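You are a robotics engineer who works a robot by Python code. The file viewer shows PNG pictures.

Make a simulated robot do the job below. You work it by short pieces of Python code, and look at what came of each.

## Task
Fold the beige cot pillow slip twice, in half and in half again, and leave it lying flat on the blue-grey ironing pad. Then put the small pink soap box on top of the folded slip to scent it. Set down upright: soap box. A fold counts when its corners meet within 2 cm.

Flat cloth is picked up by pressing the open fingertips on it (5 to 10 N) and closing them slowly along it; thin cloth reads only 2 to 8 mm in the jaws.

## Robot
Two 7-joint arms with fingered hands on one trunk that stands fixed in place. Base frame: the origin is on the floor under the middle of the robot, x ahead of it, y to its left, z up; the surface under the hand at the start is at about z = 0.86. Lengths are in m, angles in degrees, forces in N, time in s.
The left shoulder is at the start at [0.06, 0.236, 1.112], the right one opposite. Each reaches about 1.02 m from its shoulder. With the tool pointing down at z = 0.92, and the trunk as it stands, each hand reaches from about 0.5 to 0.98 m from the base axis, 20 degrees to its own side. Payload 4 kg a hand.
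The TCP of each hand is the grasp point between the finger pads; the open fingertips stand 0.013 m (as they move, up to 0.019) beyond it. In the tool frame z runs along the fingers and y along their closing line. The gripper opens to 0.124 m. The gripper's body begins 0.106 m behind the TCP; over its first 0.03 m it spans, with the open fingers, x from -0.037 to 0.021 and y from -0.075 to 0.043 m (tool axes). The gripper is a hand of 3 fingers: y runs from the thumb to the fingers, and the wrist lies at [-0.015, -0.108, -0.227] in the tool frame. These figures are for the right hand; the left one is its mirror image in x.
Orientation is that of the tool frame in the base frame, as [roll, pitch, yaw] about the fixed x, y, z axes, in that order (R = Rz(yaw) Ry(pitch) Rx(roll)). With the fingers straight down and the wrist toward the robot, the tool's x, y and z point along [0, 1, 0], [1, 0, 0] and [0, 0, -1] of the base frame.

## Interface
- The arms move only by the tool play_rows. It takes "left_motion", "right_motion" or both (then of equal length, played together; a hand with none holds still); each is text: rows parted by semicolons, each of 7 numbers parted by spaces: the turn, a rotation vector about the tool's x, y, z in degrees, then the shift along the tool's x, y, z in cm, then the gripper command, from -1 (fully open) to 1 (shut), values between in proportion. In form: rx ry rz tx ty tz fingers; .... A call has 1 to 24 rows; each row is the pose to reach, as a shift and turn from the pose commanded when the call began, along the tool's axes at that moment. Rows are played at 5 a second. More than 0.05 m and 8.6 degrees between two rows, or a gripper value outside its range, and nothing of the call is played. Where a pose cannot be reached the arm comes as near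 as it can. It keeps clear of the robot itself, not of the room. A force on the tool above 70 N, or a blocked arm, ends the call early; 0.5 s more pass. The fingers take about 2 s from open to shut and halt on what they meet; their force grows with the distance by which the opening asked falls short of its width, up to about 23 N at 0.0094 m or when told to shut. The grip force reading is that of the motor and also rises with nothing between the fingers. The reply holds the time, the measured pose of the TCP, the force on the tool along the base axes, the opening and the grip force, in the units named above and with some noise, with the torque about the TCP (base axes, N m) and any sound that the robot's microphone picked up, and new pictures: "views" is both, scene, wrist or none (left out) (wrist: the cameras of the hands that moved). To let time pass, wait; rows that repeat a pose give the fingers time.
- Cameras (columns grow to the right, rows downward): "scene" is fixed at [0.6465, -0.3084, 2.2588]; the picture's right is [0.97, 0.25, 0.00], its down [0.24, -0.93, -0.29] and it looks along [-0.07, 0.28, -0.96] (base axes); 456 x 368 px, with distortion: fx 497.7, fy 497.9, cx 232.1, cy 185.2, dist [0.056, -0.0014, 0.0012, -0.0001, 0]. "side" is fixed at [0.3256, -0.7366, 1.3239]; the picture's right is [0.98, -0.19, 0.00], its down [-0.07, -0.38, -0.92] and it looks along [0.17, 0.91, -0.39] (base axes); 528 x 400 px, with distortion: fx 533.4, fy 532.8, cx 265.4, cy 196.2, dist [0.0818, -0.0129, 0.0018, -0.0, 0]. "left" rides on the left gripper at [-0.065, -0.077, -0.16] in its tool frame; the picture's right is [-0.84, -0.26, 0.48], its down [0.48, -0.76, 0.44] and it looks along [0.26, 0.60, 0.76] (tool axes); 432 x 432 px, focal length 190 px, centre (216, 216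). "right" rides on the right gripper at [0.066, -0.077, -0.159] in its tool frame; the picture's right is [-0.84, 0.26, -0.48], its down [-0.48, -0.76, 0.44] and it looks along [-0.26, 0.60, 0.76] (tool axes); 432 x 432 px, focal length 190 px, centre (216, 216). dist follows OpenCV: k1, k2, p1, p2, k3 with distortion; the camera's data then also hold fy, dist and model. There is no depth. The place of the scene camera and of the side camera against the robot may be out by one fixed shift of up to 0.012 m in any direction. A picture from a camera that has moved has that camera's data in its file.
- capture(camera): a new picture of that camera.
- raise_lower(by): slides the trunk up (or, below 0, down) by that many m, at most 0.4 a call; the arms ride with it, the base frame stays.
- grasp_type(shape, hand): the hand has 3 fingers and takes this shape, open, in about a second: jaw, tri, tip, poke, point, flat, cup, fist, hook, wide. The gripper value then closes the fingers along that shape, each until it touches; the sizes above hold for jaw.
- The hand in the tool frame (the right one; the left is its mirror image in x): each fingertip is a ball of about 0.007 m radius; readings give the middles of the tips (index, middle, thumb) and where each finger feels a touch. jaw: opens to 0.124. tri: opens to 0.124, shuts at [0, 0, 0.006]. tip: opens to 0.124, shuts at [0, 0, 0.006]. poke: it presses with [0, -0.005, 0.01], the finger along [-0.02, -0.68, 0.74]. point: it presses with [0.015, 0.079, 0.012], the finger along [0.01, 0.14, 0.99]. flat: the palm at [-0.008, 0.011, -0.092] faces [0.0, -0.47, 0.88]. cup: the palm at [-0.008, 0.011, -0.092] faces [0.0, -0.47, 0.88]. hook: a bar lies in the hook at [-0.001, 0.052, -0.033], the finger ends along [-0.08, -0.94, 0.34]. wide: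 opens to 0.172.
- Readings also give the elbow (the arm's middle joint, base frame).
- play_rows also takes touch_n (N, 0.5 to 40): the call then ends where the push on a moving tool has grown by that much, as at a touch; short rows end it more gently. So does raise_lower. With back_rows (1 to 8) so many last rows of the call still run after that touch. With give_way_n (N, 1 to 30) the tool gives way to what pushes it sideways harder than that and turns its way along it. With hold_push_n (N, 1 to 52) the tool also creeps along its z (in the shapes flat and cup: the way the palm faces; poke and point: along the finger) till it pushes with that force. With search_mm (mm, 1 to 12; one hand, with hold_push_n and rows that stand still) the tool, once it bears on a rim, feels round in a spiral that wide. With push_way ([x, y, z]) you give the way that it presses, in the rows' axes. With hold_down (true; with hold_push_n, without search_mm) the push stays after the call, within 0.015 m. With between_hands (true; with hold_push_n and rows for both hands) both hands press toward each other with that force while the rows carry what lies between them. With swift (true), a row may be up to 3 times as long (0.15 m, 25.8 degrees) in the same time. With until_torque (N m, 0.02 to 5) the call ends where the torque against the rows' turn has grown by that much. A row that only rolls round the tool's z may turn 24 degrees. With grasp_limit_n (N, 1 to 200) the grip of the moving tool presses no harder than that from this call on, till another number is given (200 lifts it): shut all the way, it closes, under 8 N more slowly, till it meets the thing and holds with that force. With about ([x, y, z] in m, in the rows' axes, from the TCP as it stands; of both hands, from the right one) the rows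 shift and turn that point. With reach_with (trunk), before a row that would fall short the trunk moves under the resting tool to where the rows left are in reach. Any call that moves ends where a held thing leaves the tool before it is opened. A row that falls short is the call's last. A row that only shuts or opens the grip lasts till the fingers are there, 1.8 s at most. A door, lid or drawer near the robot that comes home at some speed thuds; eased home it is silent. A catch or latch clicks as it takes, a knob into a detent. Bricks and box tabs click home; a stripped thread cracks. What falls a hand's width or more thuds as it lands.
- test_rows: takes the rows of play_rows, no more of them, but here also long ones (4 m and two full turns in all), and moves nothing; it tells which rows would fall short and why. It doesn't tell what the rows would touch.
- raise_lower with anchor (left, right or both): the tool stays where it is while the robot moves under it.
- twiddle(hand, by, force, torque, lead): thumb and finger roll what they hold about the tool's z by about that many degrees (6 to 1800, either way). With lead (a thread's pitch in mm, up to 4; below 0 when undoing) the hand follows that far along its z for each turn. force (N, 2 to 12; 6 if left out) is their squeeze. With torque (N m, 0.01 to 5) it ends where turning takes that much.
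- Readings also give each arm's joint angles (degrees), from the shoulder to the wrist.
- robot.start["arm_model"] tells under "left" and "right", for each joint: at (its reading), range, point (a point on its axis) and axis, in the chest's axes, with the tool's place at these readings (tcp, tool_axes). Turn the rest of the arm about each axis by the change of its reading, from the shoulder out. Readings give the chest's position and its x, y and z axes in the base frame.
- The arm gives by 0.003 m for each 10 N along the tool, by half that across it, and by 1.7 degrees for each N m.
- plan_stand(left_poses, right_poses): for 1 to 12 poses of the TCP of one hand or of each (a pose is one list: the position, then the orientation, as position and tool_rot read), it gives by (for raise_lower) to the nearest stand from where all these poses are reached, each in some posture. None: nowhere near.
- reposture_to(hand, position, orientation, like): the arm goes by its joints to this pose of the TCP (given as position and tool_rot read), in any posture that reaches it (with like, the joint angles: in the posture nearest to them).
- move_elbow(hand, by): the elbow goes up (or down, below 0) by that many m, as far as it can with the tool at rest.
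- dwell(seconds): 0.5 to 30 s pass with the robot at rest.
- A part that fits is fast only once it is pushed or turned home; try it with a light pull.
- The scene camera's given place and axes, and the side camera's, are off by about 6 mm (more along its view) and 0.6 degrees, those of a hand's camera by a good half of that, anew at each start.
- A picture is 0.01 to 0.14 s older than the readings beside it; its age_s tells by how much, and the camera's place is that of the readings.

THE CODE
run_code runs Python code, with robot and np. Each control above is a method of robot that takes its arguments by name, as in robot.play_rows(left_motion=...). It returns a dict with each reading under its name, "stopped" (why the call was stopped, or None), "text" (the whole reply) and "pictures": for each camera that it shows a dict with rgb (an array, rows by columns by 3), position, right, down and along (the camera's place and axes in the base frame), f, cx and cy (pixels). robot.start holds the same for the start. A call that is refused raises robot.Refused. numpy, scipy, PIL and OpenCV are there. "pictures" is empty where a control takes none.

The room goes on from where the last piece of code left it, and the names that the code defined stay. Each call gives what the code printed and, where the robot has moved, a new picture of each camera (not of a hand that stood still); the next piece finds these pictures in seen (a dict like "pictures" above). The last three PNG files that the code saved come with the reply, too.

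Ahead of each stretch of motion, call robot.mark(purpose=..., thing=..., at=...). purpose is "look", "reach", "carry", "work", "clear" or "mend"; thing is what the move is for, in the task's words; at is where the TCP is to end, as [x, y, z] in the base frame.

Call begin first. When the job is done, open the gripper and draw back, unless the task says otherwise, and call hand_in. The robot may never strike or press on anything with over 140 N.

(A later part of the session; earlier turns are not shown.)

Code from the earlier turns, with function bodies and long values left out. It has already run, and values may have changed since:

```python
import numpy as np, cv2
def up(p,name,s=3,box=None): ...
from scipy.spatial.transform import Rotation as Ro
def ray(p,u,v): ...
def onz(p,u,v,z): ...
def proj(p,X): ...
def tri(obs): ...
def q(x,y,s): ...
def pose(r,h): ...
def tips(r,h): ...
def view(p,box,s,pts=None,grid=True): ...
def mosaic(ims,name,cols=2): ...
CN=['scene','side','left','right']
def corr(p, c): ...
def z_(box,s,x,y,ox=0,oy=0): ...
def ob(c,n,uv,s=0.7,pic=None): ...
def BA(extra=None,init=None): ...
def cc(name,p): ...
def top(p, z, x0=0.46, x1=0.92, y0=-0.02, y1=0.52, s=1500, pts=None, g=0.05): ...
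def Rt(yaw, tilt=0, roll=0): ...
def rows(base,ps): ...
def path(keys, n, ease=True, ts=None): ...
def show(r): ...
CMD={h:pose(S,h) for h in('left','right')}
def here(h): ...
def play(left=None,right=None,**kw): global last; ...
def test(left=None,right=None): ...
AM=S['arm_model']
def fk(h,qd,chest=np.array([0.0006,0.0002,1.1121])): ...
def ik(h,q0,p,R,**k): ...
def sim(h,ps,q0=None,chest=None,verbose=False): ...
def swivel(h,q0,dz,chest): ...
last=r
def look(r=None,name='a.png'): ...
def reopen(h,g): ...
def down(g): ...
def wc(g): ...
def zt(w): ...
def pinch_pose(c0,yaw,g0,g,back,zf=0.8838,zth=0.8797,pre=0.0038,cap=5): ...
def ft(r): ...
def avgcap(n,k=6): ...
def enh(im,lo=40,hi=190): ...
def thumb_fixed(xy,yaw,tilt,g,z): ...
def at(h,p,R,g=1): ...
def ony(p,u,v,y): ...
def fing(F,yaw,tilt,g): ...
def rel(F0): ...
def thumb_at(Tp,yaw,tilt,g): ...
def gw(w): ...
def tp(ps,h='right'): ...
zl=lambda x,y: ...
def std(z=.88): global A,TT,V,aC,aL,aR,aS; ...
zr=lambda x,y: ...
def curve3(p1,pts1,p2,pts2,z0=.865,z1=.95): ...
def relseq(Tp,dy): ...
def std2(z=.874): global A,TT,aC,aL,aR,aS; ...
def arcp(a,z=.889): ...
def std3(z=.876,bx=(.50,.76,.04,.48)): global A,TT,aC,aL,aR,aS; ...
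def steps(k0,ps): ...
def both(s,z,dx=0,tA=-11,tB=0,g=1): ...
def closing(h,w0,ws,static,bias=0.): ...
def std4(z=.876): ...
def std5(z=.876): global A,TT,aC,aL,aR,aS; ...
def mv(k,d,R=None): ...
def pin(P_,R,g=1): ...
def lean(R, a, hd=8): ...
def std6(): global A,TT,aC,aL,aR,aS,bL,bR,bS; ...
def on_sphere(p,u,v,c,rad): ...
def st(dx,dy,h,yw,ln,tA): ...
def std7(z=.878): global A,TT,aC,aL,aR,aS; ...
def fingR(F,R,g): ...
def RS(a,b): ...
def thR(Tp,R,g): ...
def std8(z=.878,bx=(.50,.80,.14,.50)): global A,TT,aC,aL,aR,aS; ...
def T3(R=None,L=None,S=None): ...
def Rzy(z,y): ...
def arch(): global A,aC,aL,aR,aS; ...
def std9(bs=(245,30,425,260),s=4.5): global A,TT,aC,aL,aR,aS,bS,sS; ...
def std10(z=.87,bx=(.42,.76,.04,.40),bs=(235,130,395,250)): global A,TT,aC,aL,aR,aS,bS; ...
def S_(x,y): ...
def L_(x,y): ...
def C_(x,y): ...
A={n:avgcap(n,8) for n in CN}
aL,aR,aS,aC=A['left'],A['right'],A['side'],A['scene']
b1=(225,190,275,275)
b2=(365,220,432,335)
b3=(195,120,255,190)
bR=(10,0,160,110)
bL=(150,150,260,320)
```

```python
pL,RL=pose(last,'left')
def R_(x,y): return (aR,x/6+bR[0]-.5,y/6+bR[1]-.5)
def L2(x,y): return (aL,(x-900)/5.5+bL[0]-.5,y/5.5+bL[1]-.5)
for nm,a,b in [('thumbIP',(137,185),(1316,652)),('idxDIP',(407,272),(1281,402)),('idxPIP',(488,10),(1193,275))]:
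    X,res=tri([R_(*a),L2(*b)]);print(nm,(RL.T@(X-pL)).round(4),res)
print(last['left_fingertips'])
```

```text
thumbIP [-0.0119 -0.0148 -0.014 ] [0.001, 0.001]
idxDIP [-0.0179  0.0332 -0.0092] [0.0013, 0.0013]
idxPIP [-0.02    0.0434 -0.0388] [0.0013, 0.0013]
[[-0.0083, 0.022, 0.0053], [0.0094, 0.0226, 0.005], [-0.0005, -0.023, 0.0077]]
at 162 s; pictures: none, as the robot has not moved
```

```python
from scipy.optimize import least_squares
LIM=np.array(AM['left']['range'])
def RB(psi,th,rho=0): return Rt(psi+180,-th,rho)
def ikb(h,q0,p,R,chest,wq=.002):
    def f(q):
        pp,RR,pts,_=fk(h,q,chest=chest)
        return np.r_[(pp-p)*10,Ro.from_matrix(R@RR.T).as_rotvec()*2,wq*np.radians(q-q0)]
    s=least_squares(f,np.clip(q0,LIM[:,0]+3,LIM[:,1]-3),bounds=(LIM[:,0]+2,LIM[:,1]-2))
    pp,RR,pts,_=fk(h,s.x,chest=chest)
    return s.x,np.linalg.norm(s.fun[:6]),pts
ch0=np.array(last['chest position'])
def follow(h,keys,dz=0,n=14):
    q=np.array(last[h+'_joint angles'],float);ch=ch0+[0,0,dz];k=(CMD[h][0]+[0,0,dz],CMD[h][1],0)
    for kk in keys:
        worst=0
        for p,R,_ in path([k,kk],n,ease=False):
            q,e,pts=ikb(h,q,p,R,ch);worst=max(worst,e)
        k=kk;print('  ',np.round(kk[0],2),q.round(0),'err %.3f'%worst,'elb',pts[3].round(2),'wr',pts[5].round(2))
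for dz in(0,.1):
  for th in(30,45):
    print('dz',dz,'th',th)
    print(' right');follow('right',[(np.array([.58,.15,1.0]),RB(-50,15),0),(np.array([.475,.16,.86]),RB(10,th),0),(np.array([.52,.16,1.23]),RB(10,th),0),(np.array([.77,.16,1.04]),RB(10,th),0),(np.array([.6,.16,.9]),RB(10,th),0)],dz)
    print(' left');follow('left',[(np.array([.52,.35,1.0]),RB(70,15),0),(np.array([.475,.27,.86]),RB(0,th),0),(np.array([.52,.27,1.23]),RB(0,th),0),(np.array([.77,.27,1.04]),RB(0,th),0),(np.array([.6,.27,.9]),RB(0,th),0)],dz)
```

```text
dz 0 th 30
 right
   [0.58 0.15 1.  ] [ -7.  70.  57.  69. -46.  78. -67.] err 0.000 elb [ 0.44 -0.2   1.25] wr [0.62 0.13 1.25]
   [0.48 0.16 0.86] [ -7.  75.  53.  98. -67.  73. -98.] err 0.000 elb [ 0.44 -0.19  1.22] wr [0.45 0.17 1.11]
   [0.52 0.16 1.23] [ -21.   58.   67.   61.  -50.  110. -114.] err 0.000 elb [ 0.37 -0.16  1.35] wr [0.5  0.17 1.48]
   [0.77 0.16 1.04] [ -27.   87.   82.   12.  -95.  104. -153.] err 0.276 elb [ 0.4  -0.04  1.2 ] wr [0.71 0.15 1.28]
   [0.6  0.16 0.9 ] [ -39.   99.  -60.    4.   48.  113. -151.] err 0.713 elb [ 0.39 -0.    1.11] wr [0.67 0.24 1.15]
 left
   [0.52 0.35 1.  ] [ -31.   29.  -55.  105. -157.  -66.   39.] err 0.000 elb [0.26 0.27 1.45] wr [0.55 0.39 1.25]
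   [0.48 0.27 0.86] [ -40.   39.  -51.  130. -162.  -30.  -20.] err 0.000 elb [0.29 0.19 1.44] wr [0.45 0.25 1.11]
   [0.52 0.27 1.23] [ -78.   40. -100.   96. -162.  -91.  -23.] err 0.000 elb [0.15 0.12 1.48] wr [0.5  0.25 1.48]
   [0.77 0.27 1.04] [ -31.   64.  -71.   58. -143.  -88.  -20.] err 0.000 elb [0.39 0.15 1.31] wr [0.75 0.25 1.29]
   [0.6  0.27 0.9 ] [ -47.   60.  -70.  107. -139.  -56.  -36.] err 0.000 elb [0.33 0.09 1.37] wr [0.58 0.25 1.15]
dz 0 th 45
 right
   [0.58 0.15 1.  ] [ -7.  70.  57.  69. -46.  78. -67.] err 0.000 elb [ 0.44 -0.2   1.25] wr [0.62 0.13 1.25]
   [0.48 0.16 0.86] [-11.  69.  47. 109. -82.  64. -83.] err 0.000 elb [ 0.43 -0.18  1.25] wr [0.39 0.16 1.1 ]
   [0.52 0.16 1.23] [ -18.   51.   65.   77.  -56.   97. -109.] err 0.000 elb [ 0.35 -0.19  1.38] wr [0.43 0.16 1.47]
   [0.77 0.16 1.04] [ -21.   78.   53.   36.  -71.   89. -141.] err 0.000 elb [ 0.42 -0.1   1.23] wr [0.68 0.16 1.28]
   [0.6  0.16 0.9 ] [  -8.   72.   50.   90.  -77.   71. -104.] err 0.000 elb [ 0.44 -0.19  1.23] wr [0.51 0.16 1.14]
 left
   [0.52 0.35 1.  ] [ -31.   29.  -55.  105. -157.  -66.   39.] err 0.000 elb [0.26 0.27 1.45] wr [0.55 0.39 1.25]
   [0.48 0.27 0.86] [ -34.   32.  -42.  141. -162.   -5.  -21.] err 0.000 elb [0.27 0.24 1.45] wr [0.39 0.25 1.1 ]
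   [0.52 0.27 1.23] [ -94.   36. -110.  108. -162.  -72.  -21.] err 0.000 elb [0.08 0.14 1.5 ] wr [0.44 0.25 1.47]
   [0.77 0.27 1.04] [ -39.   56.  -68.   78. -144.  -63.  -25.] err 0.000 elb [0.35 0.13 1.37] wr [0.69 0.25 1.28]
   [0.6  0.27 0.9 ] [ -46.   48.  -61.  120. -135.  -30.  -41.] err 0.000 elb [0.3  0.14 1.42] wr [0.52 0.25 1.14]
dz 0.1 th 30
 right
   [0.58 0.15 1.  ] [ -4.  76.  53.  73. -50.  70. -68.] err 0.000 elb [ 0.45 -0.2   1.3 ] wr [0.62 0.13 1.25]
   [0.48 0.16 0.86] [ -8.  82.  44.  96. -73.  65. -97.] err 0.000 elb [ 0.45 -0.17  1.27] wr [0.45 0.17 1.11]
   [0.52 0.16 1.23] [ -14.   60.   64.   76.  -50.   98. -111.] err 0.000 elb [ 0.39 -0.18  1.43] wr [0.5  0.17 1.48]
   [0.77 0.16 1.04] [ -25.   93.   76.   12.  -91.   99. -153.] err 0.175 elb [ 0.4  -0.03  1.25] wr [0.72 0.16 1.29]
   [0.6  0.16 0.9 ] [   2.  105.   81.   75. -101.  100. -114.] err 0.104 elb [ 0.45 -0.18  1.12] wr [0.58 0.17 1.15]
 left
   [0.52 0.35 1.  ] [ -24.   40.  -52.  109. -146.  -58.   27.] err 0.000 elb [0.32 0.26 1.51] wr [0.55 0.39 1.25]
   [0.48 0.27 0.86] [ -23.   49.  -34.  128. -162.  -16.  -19.] err 0.000 elb [0.36 0.22 1.47] wr [0.45 0.25 1.11]
   [0.52 0.27 1.23] [ -75.   39.  -92.  108. -162.  -75.  -22.] err 0.000 elb [0.16 0.13 1.58] wr [0.5  0.25 1.48]
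   [0.77 0.27 1.04] [ -28.   67.  -63.   64. -144.  -76.  -21.] err 0.000 elb [0.41 0.15 1.39] wr [0.75 0.25 1.29]
   [0.6  0.27 0.9 ] [ -37.   63.  -57.  107. -136.  -44.  -37.] err 0.000 elb [0.37 0.11 1.43] wr [0.58 0.25 1.15]
dz 0.1 th 45
 right
   [0.58 0.15 1.  ] [ -4.  76.  53.  73. -50.  70. -68.] err 0.000 elb [ 0.45 -0.2   1.3 ] wr [0.62 0.13 1.25]
   [0.48 0.16 0.86] [-14.  77.  37. 106. -90.  56. -78.] err 0.000 elb [ 0.44 -0.15  1.31] wr [0.39 0.16 1.1 ]
   [0.52 0.16 1.23] [ -14.   53.   60.   90.  -58.   85. -105.] err 0.000 elb [ 0.37 -0.21  1.46] wr [0.43 0.16 1.47]
   [0.77 0.16 1.04] [ -16.   81.   49.   45.  -71.   79. -136.] err 0.000 elb [ 0.43 -0.12  1.29] wr [0.68 0.16 1.28]
   [0.6  0.16 0.9 ] [  -9.   78.   42.   89.  -82.   62. -101.] err 0.000 elb [ 0.45 -0.17  1.29] wr [0.51 0.16 1.14]
 left
   [0.52 0.35 1.  ] [ -24.   40.  -52.  109. -146.  -58.   27.] err 0.000 elb [0.32 0.26 1.51] wr [0.55 0.39 1.25]
   [0.48 0.27 0.86] [ -12.   45.  -23.  138. -162.   11.  -23.] err 0.000 elb [0.36 0.28 1.47] wr [0.39 0.25 1.1 ]
   [0.52 0.27 1.23] [ -89.   34. -101.  120. -162.  -56.  -20.] err 0.000 elb [0.1  0.15 1.6 ] wr [0.44 0.25 1.47]
   [0.77 0.27 1.04] [ -34.   59.  -59.   83. -143.  -51.  -26.] err 0.000 elb [0.37 0.14 1.44] wr [0.69 0.25 1.28]
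   [0.6  0.27 0.9 ] [ -29.   51.  -42.  119. -131.  -15.  -46.] err 0.000 elb [0.36 0.19 1.47] wr [0.52 0.25 1.14]
at 162 s; pictures: none, as the robot has not moved
```

```python
k0=here('right');k1=(np.array([.739,.294,.912]),Rt(80,20),1)
ps=path([k0,k1],6);print(steps(k0,ps));test(right=ps)
robot.mark(purpose='mend',thing='pillow slip',at=[.739,.294,.912])
r=play(right=ps)
A={n:avgcap(n,6) for n in CN};aL,aR,aS,aC=A['left'],A['right'],A['side'],A['scene']
mosaic([enh(view(aS,b1,11),20,210),enh(view(aL,b2,8),20,200)],'a.png')
enh(top(aC,.87,.42,.82,.08,.40,2600,None,.02),10,200).save('b.png')
```

```text
(np.float64(0.0075), np.float64(1.0))
every row is in reach
right fingertips at the last pose, as now bent (base frame): [[0.732, 0.304, 0.909], [0.748, 0.305, 0.909], [0.741, 0.292, 0.903]]
t 163.9 stopped None
left [0.554, 0.3985, 0.9749] [156.6, 18.6, 59.8] F [-0.3, 0.0, -0.1] w 0.0297 gf 0.0 
    tips [[-0.0083, 0.022, 0.0053], [0.0094, 0.0226, 0.005], [-0.0005, -0.023, 0.0077]] q [-1.8, 28.0, -49.8, 115.2, -95.1, -67.5, 56.4] elb [0.2701, 0.3727, 1.4217]
right [0.7369, 0.2942, 0.9081] [160.3, -0.3, 169.7] F [-1.2, 0.0, 0.2] w 0.0003 gf 22.8 
    tips [[0.008, 0.0068, 0.0046], [-0.0076, 0.0104, 0.0059], [-0.0036, -0.0059, 0.0069]] q [-8.1, 91.5, 61.5, 41.6, -41.4, 40.3, -51.4] elb [0.4477, -0.1394, 1.1156]
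at 164 s; pictures: scene, right, side, a.png, b.png
```

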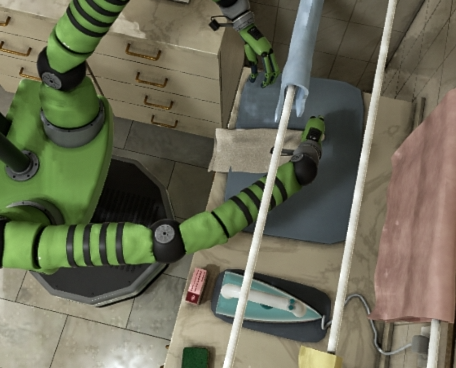

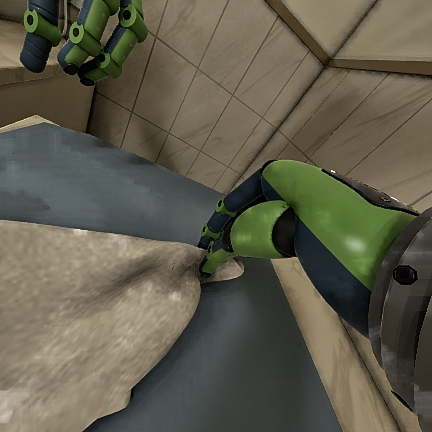

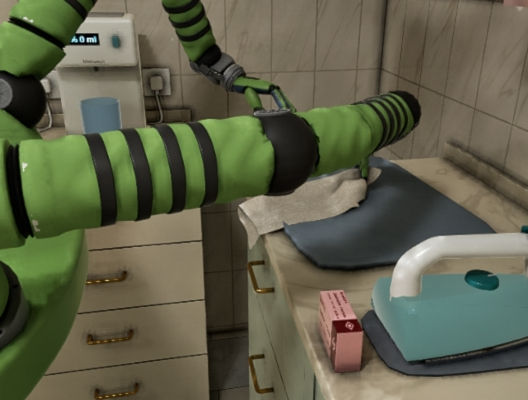

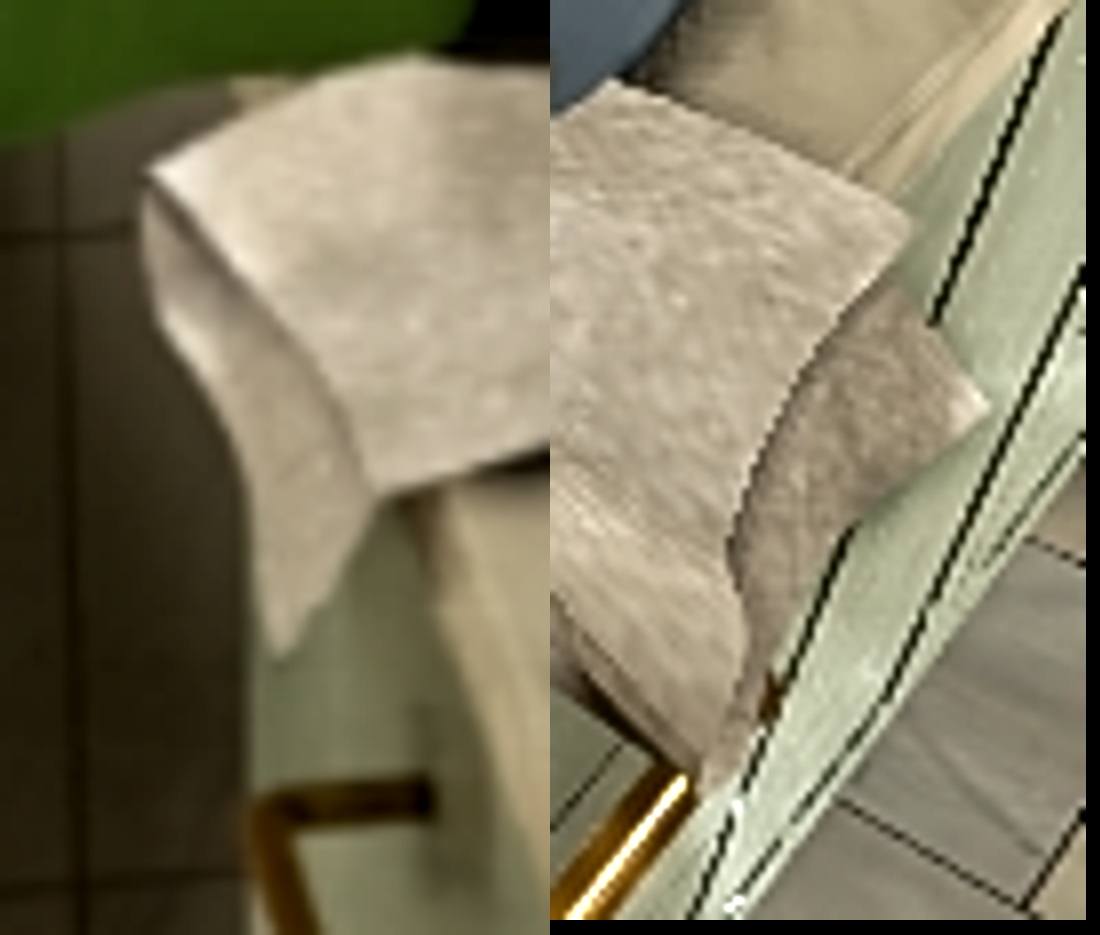

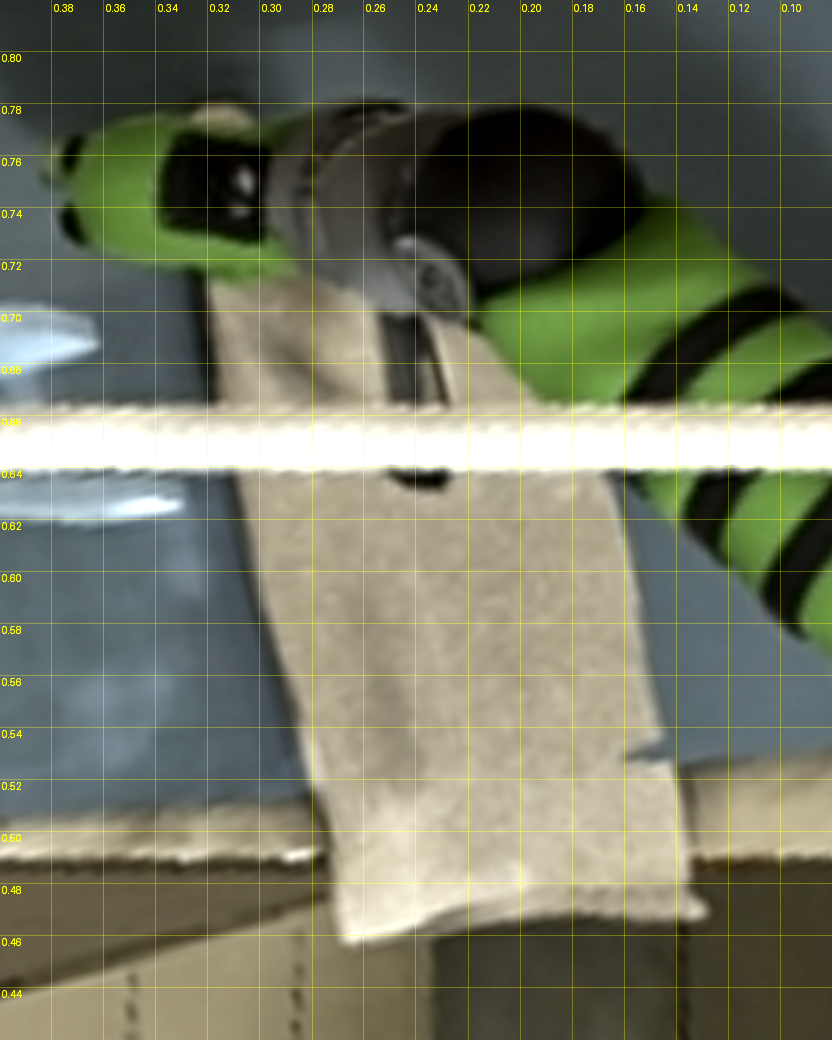

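```python
print('NR',tri([S_(378,500),L_(912,225)]))
print('FR',tri([S_(275,660),L_(990,408)]))
print('RC',tri([S_(148,175),L_(700,795)]))
print('F mid',tri([S_(245,480),L_(860,520)]),tri([S_(160,325),L_(790,640)]))
print('N mid',tri([S_(300,350),L_(790,400)]),tri([S_(230,260),L_(730,545)]))
# table edge
for (u,v) in [(900,180),(1000,75)]:
    print(onz(*L_(u,v),.8607))
enh(view(aR,(0,200,260,432),4),10,170).save('a.png')
enh(view(aL,(190,170,432,340),4.5),10,190).save('b.png')
```

```text
NR (array([0.4792, 0.1394, 0.8573]), [0.001, 0.001])
FR (array([0.4612, 0.1426, 0.8262]), [0.0006, 0.0006])
RC (array([0.4564, 0.2725, 0.8611]), [0.0005, 0.0005])
F mid (array([0.4635, 0.191 , 0.8365]), [0.0007, 0.0007]) (array([0.4567, 0.232 , 0.8494]), [0.0033, 0.0033])
N mid (array([0.4751, 0.1951, 0.8597]), [0.0013, 0.0013]) (array([0.4683, 0.231 , 0.8618]), [0.0018, 0.0018])
[0.485  0.1322 0.8607]
[0.4846 0.0923 0.8607]
at 164 s; pictures: a.png, b.png
```

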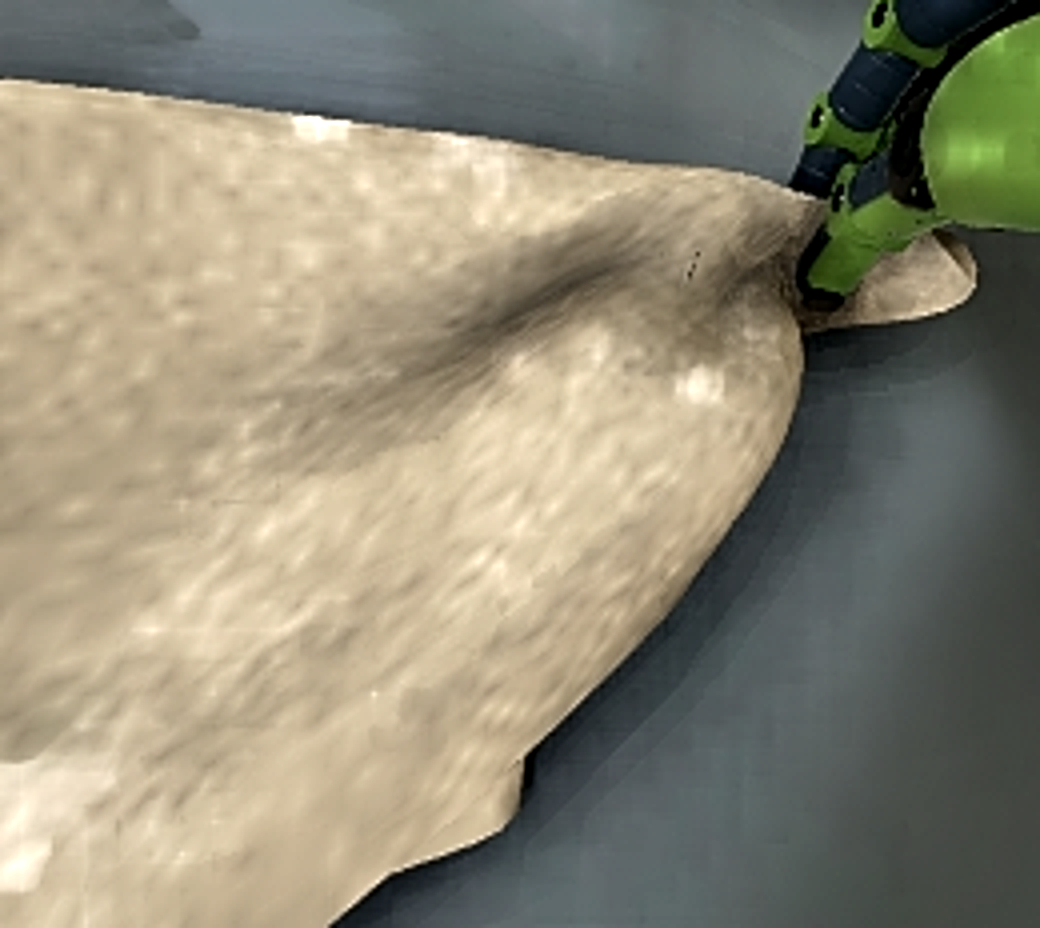

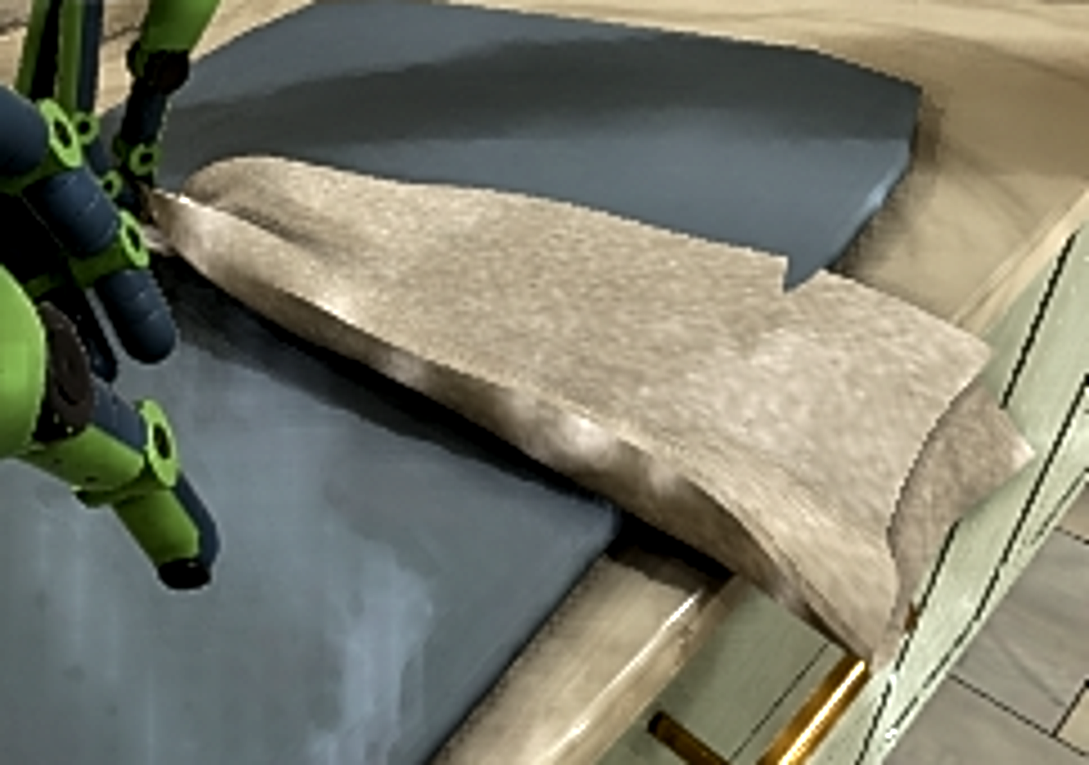

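```python
p0,R0=CMD['right']
robot.mark(purpose='clear',thing='pillow slip',at=[.739,.294,1.012])
r=play(right=[(p0,R0,gw(.03)),(p0+[0,0,.003],R0,gw(.05)),(p0+[0,0,.012],R0,gw(.055))])
r=robot.raise_lower(by=.1);last=r;show(r)
for h in CMD: CMD[h]=pose(r,h)
print(r['chest position'],r['trunk travel left (down, up)'] if 'trunk travel left (down, up)' in r else '')
A={n:avgcap(n,4) for n in CN};aL,aR,aS,aC=A['left'],A['right'],A['side'],A['scene']
enh(view(aS,(220,130,410,290),5.5),0,200).save('a.png')
mosaic([enh(view(aR,(0,132,300,432),2.5),10,170),enh(view(aL,(132,132,432,432),2.5),10,190)],'b.png')
enh(top(aC,.87,.42,.82,.08,.40,2600,None,.02),10,200).save('c.png')
```

```text
t 165.7 stopped None
left [0.554, 0.3985, 0.9749] [156.6, 18.6, 60.0] F [0.0, -1.1, -0.8] w 0.0297 gf 0.0 
    tips [[-0.0083, 0.022, 0.0053], [0.0094, 0.0226, 0.005], [-0.0005, -0.023, 0.0077]] q [-1.8, 28.0, -49.8, 115.2, -95.1, -67.5, 56.4] elb [0.2701, 0.3727, 1.4217]
right [0.7377, 0.2953, 0.9229] [160.2, -0.4, 169.8] F [-0.3, -1.1, 0.3] w 0.0409 gf 0.1 
    tips [[0.0079, 0.0272, 0.0051], [-0.0088, 0.0266, 0.0055], [0.0004, -0.0287, 0.0081]] q [-8.4, 90.3, 61.3, 42.0, -41.1, 40.6, -50.5] elb [0.4481, -0.1391, 1.1214]
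t 167.6 stopped None
left [0.5546, 0.3973, 1.0746] [156.6, 18.6, 59.9] F [0.0, 0.1, 0.0] w 0.0297 gf 0.0 
    tips [[-0.0083, 0.022, 0.0053], [0.0094, 0.0226, 0.005], [-0.0005, -0.023, 0.0077]] q [-2.2, 28.5, -50.6, 115.3, -94.8, -68.0, 56.1] elb [0.2708, 0.372, 1.5239]
right [0.7375, 0.2932, 1.0236] [160.2, -0.4, 169.8] F [0.1, -0.6, 0.7] w 0.041 gf 0.1 
    tips [[0.0079, 0.0272, 0.0051], [-0.0088, 0.0266, 0.0055], [0.0004, -0.0287, 0.0081]] q [-7.9, 91.2, 63.7, 42.0, -44.3, 41.2, -49.6] elb [0.4494, -0.1419, 1.2187]
[0.0042, 0.0014, 1.2113] [-0.574, 0.016]
at 168 s; pictures: scene, right, left, side, a.png, b.png, c.png
```

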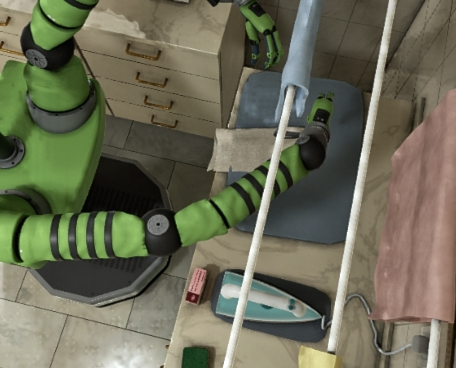

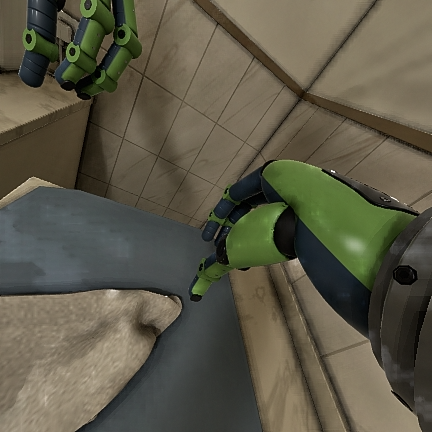

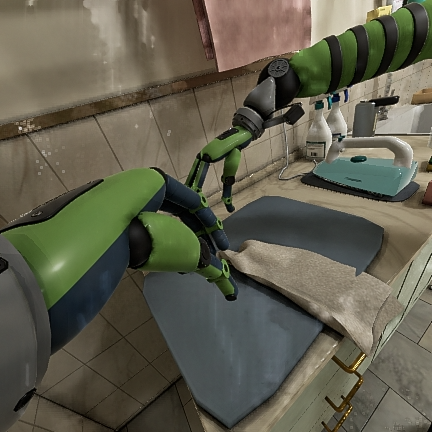

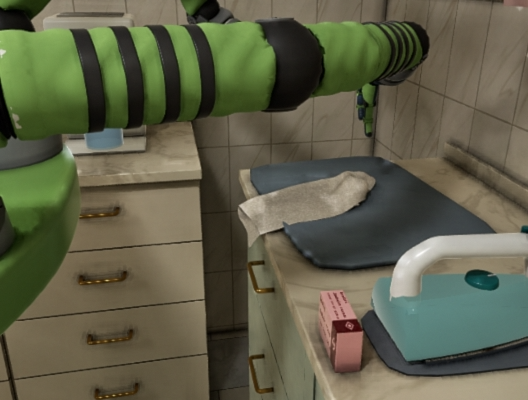

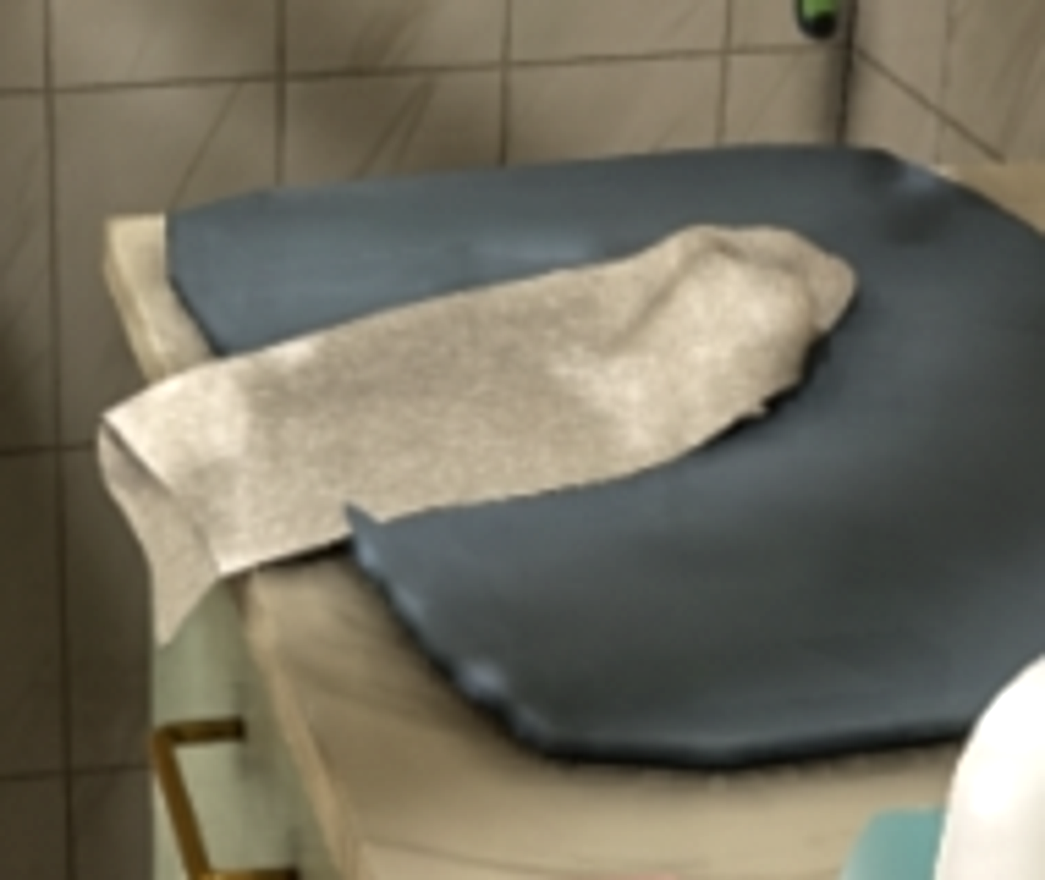

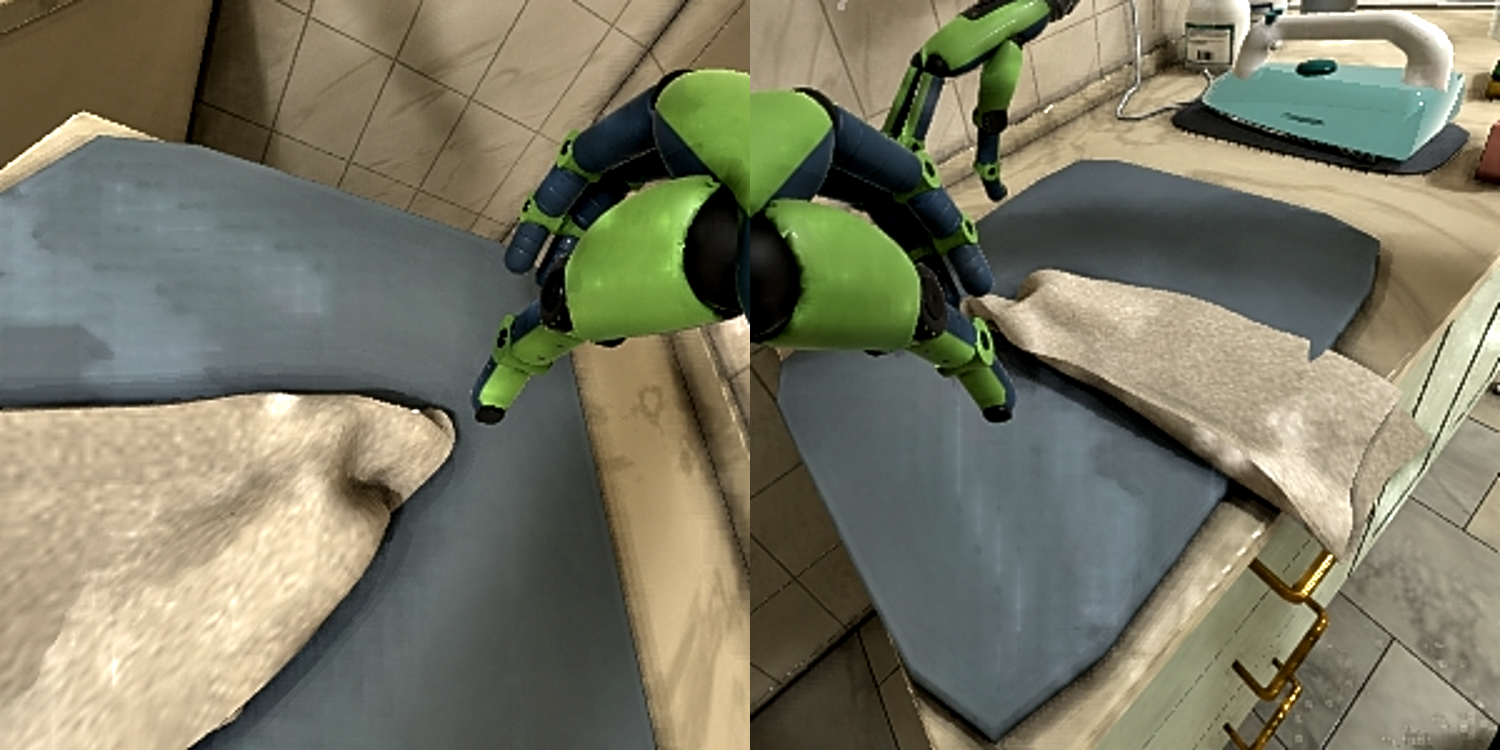

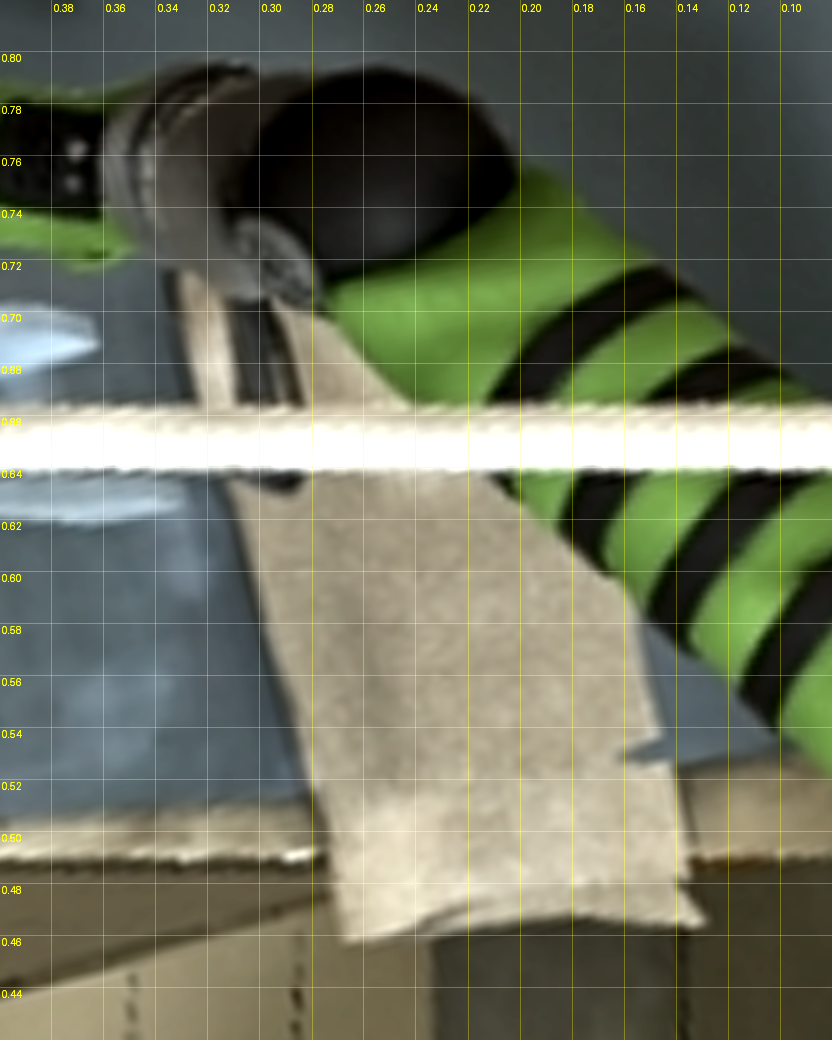

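```python
def RG(h,psi,th,ga): return RB(psi,th)@Ro.from_euler('y',ga if h=='left' else -ga,degrees=True).as_matrix()
ch0=np.array(last['chest position'])
g5=gw(.05)
def longp(k0,keys,n):
    o=[];k=k0
    for kk,m in zip(keys,n):
        o+=path([k,kk],m,ease=False);k=kk
    return o
for th,ga in [(45,15),(35,15),(45,25)]:
    print('=====',th,ga)
    RLg=RG('left',5,th,ga)
    kl=[(np.array([.50,.38,1.0]),Rt(-100,0,-20),g5),(np.array([.46,.255,.86]),RLg,g5),(np.array([.52,.255,1.23]),RLg,g5),(np.array([.77,.255,1.04]),RLg,g5),(np.array([.6,.255,.9]),RLg,g5)]
    test(left=longp(here('left'),kl,[4,6,4,4,4]))
    follow('left',kl)
```

```text
===== 45 15
every row is in reach
left fingertips at the last pose, as now bent (base frame): [[0.588, 0.263, 0.878], [0.587, 0.246, 0.881], [0.621, 0.257, 0.909]]
   [0.5  0.38 1.  ] [ -10.   49.  -49.   91. -146.  -85.   42.] err 0.000 elb [0.38 0.3  1.45] wr [0.61 0.47 1.21]
   [0.46 0.26 0.86] [  12.   40.   -5.  140. -162.   10.  -40.] err 0.000 elb [0.34 0.39 1.45] wr [0.37 0.29 1.09]
   [0.52 0.26 1.23] [ -91.   23. -101.  120. -161.  -56.  -25.] err 0.000 elb [0.1  0.22 1.61] wr [0.43 0.29 1.46]
   [0.77 0.26 1.04] [ -29.   56.  -54.   83. -136.  -54.  -38.] err 0.000 elb [0.38 0.18 1.45] wr [0.68 0.29 1.27]
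   [0.6  0.26 0.9 ] [ -21.   48.  -37.  118. -120.  -22.  -67.] err 0.000 elb [0.37 0.24 1.47] wr [0.51 0.29 1.13]
===== 35 15
every row is in reach
left fingertips at the last pose, as now bent (base frame): [[0.585, 0.262, 0.88], [0.584, 0.246, 0.884], [0.623, 0.257, 0.906]]
   [0.5  0.38 1.  ] [ -10.   49.  -49.   91. -146.  -85.   42.] err 0.000 elb [0.38 0.3  1.45] wr [0.61 0.47 1.21]
   [0.46 0.26 0.86] [  -0.   41.  -16.  134. -161.   -7.  -34.] err 0.000 elb [0.35 0.34 1.47] wr [0.42 0.3  1.1 ]
   [0.52 0.26 1.23] [ -78.   25.  -90.  112. -162.  -69.  -23.] err 0.000 elb [0.14 0.21 1.6 ] wr [0.48 0.3  1.47]
   [0.77 0.26 1.04] [ -25.   60.  -56.   71. -139.  -70.  -31.] err 0.000 elb [0.4  0.18 1.42] wr [0.73 0.3  1.28]
   [0.6  0.26 0.9 ] [ -28.   55.  -48.  111. -129.  -39.  -53.] err 0.000 elb [0.38 0.18 1.45] wr [0.56 0.3  1.14]
===== 45 25
every row is in reach
left fingertips at the last pose, as now bent (base frame): [[0.589, 0.261, 0.878], [0.585, 0.246, 0.883], [0.621, 0.255, 0.91]]
   [0.5  0.38 1.  ] [ -10.   49.  -49.   91. -146.  -85.   42.] err 0.000 elb [0.38 0.3  1.45] wr [0.61 0.47 1.21]
   [0.46 0.26 0.86] [  27.   40.    5.  137. -162.    3.  -54.] err 0.000 elb [0.32 0.45 1.43] wr [0.38 0.33 1.09]
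   [0.52 0.26 1.23] [ -89.   16. -100.  119. -161.  -58.  -33.] err 0.000 elb [0.1  0.27 1.61] wr [0.44 0.33 1.46]
   [0.77 0.26 1.04] [ -24.   55.  -52.   81. -131.  -60.  -49.] err 0.000 elb [0.39 0.21 1.44] wr [0.69 0.33 1.27]
   [0.6  0.26 0.9 ] [ -18.   49.  -40.  116. -114.  -33.  -82.] err 0.000 elb [0.38 0.25 1.46] wr [0.52 0.33 1.13]
at 168 s; pictures: scene, side
```

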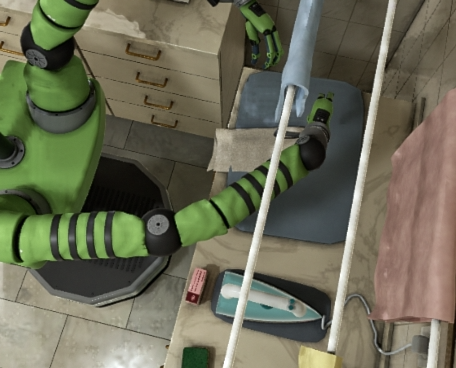

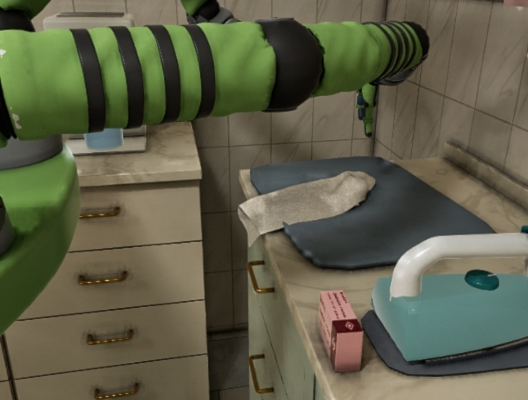

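```python
Rp=Rt(140,15)
kp=thR([.56,.178,.90],Rp,gw(.045))
for th,gl,gr in [(45,20,12),(40,20,15)]:
    print('=====',th,gl,gr)
    RLg=RG('left',5,th,gl);RRg=RG('right',5,th,gr)
    kl=[(np.array([.52,.40,1.05]),Rt(-60,10,-20),g5),(np.array([.49,.36,.98]),Rt(-120,-10,-20),g5),(np.array([.46,.255,.85]),RLg,g5),(np.array([.52,.255,1.23]),RLg,g5),(np.array([.77,.255,1.04]),RLg,g5),(np.array([.6,.255,.9]),RLg,g5)]
    kr=[kp,(np.array([.47,.16,.92]),RB(-15,15),g5),(np.array([.46,.155,.83]),RRg,g5),(np.array([.52,.155,1.23]),RRg,g5),(np.array([.77,.155,1.04]),RRg,g5),(np.array([.6,.155,.9]),RRg,g5)]
    n=[4,4,4,4,4,4]
    test(left=longp(here('left'),kl,n),right=longp(here('right'),kr,n))
    follow('right',kr)
```

```text
===== 45 20 12
every row is in reach
left fingertips at the last pose, as now bent (base frame): [[0.589, 0.262, 0.878], [0.586, 0.246, 0.882], [0.621, 0.256, 0.91]]
right fingertips at the last pose, as now bent (base frame): [[0.587, 0.148, 0.874], [0.583, 0.164, 0.877], [0.626, 0.16, 0.913]]
   [0.54 0.19 0.91] [  3.  98.  66.  59. -43.  78. -90.] err 0.000 elb [ 0.46 -0.2   1.15] wr [0.68 0.1  1.1 ]
   [0.47 0.16 0.92] [ -2.  84.  57.  89. -61.  74. -84.] err 0.000 elb [ 0.46 -0.2   1.24] wr [0.52 0.16 1.17]
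   [0.46 0.16 0.83] [  -2.   83.   42.  112. -105.   55.  -76.] err 0.000 elb [ 0.46 -0.2   1.24] wr [0.38 0.12 1.07]
   [0.52 0.16 1.23] [  -3.   56.   72.   96.  -63.   82. -104.] err 0.000 elb [ 0.4  -0.25  1.43] wr [0.44 0.12 1.47]
   [0.77 0.16 1.04] [  -7.   81.   60.   54.  -75.   76. -137.] err 0.000 elb [ 0.45 -0.17  1.28] wr [0.69 0.12 1.28]
   [0.6  0.16 0.9 ] [   2.   81.   51.   94.  -90.   60. -104.] err 0.000 elb [ 0.46 -0.23  1.25] wr [0.52 0.12 1.14]
===== 40 20 15
every row is in reach
left fingertips at the last pose, as now bent (base frame): [[0.587, 0.262, 0.879], [0.585, 0.246, 0.883], [0.622, 0.256, 0.908]]
right fingertips at the last pose, as now bent (base frame): [[0.585, 0.148, 0.876], [0.581, 0.164, 0.879], [0.627, 0.16, 0.911]]
   [0.54 0.19 0.91] [  3.  98.  66.  59. -43.  78. -90.] err 0.000 elb [ 0.46 -0.2   1.15] wr [0.68 0.1  1.1 ]
   [0.47 0.16 0.92] [ -2.  84.  57.  89. -61.  74. -84.] err 0.000 elb [ 0.46 -0.2   1.24] wr [0.52 0.16 1.17]
   [0.46 0.16 0.83] [  2.  84.  44. 111. -99.  53. -85.] err 0.000 elb [ 0.46 -0.22  1.23] wr [0.4  0.11 1.07]
   [0.52 0.16 1.23] [  -1.   58.   75.   93.  -60.   83. -108.] err 0.000 elb [ 0.41 -0.26  1.42] wr [0.46 0.11 1.47]
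   [0.77 0.16 1.04] [  -8.   83.   62.   47.  -71.   81. -144.] err 0.000 elb [ 0.45 -0.16  1.27] wr [0.71 0.11 1.28]
   [0.6  0.16 0.9 ] [   5.   83.   54.   92.  -84.   62. -111.] err 0.000 elb [ 0.46 -0.24  1.24] wr [0.54 0.11 1.14]
at 168 s; pictures: scene, side
```

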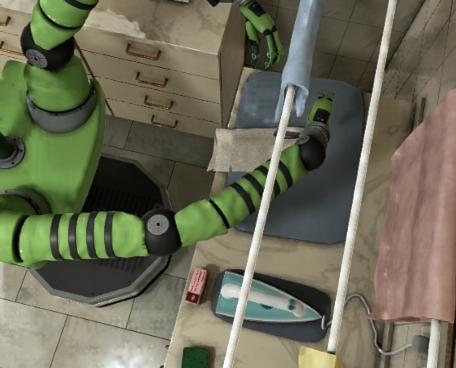

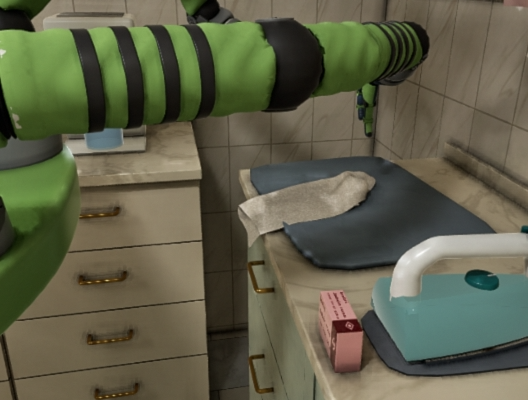

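```python
Rp=Rt(120,15)
kp=thR([.560,.178,.892],Rp,gw(.045))
km=(np.array([.60,.215,.955]),Rt(108,16),gw(.045))
pr=path([here('right'),km,kp],13)
kL=(np.array([.485,.425,1.0]),Rt(-100,0,-16),g5)
pl=path([here('left'),kL],13)
print(steps(here('right'),pr),steps(here('left'),pl));test(left=pl,right=pr)
robot.mark(purpose='mend',thing='pillow slip',at=list(map(float,kp[0])))
r=play(left=pl,right=pr)
A={n:avgcap(n,4) for n in CN};aL,aR,aS,aC=A['left'],A['right'],A['side'],A['scene']
print(tips(last,'right'))
enh(view(aS,(220,150,350,280),7),0,200).save('a.png')
mosaic([enh(view(aR,(0,132,300,432),2.5),10,170),enh(view(aL,(132,132,432,432),2.5),10,190)],'b.png')
```

```text
(np.float64(0.0249), np.float64(4.2)) (np.float64(0.0109), np.float64(8.2))
every row is in reach
left fingertips at the last pose, as now bent (base frame): [[0.472, 0.407, 0.997], [0.488, 0.404, 0.992], [0.486, 0.45, 0.992]]
right fingertips at the last pose, as now bent (base frame): [[0.53, 0.216, 0.905], [0.545, 0.224, 0.905], [0.564, 0.175, 0.888]]
t 170.7 stopped None
left [0.4853, 0.4273, 0.999] [-179.8, 15.9, -10.1] F [-0.7, 0.1, -0.3] w 0.0345 gf 0.0 
    tips [[-0.008, 0.0251, 0.0051], [0.0095, 0.0237, 0.005], [-0.0001, -0.026, 0.0078]] q [-6.0, 46.1, -49.9, 92.8, -147.6, -83.2, 35.3] elb [0.3658, 0.3227, 1.4565]
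right [0.5512, 0.195, 0.9026] [164.9, 0.5, -149.9] F [0.5, -0.2, -0.5] w 0.031 gf 0.1 
    tips [[0.0083, 0.0219, 0.0037], [-0.0087, 0.0218, 0.003], [-0.0001, -0.0223, 0.0084]] q [10.7, 93.8, 62.8, 73.6, -44.9, 56.2, -74.5] elb [0.4579, -0.2567, 1.1558]
[[0.5329 0.21   0.9047]
 [0.5478 0.2182 0.9055]
 [0.5611 0.1784 0.8887]]
at 171 s; pictures: scene, right, left, side, a.png, b.png
```

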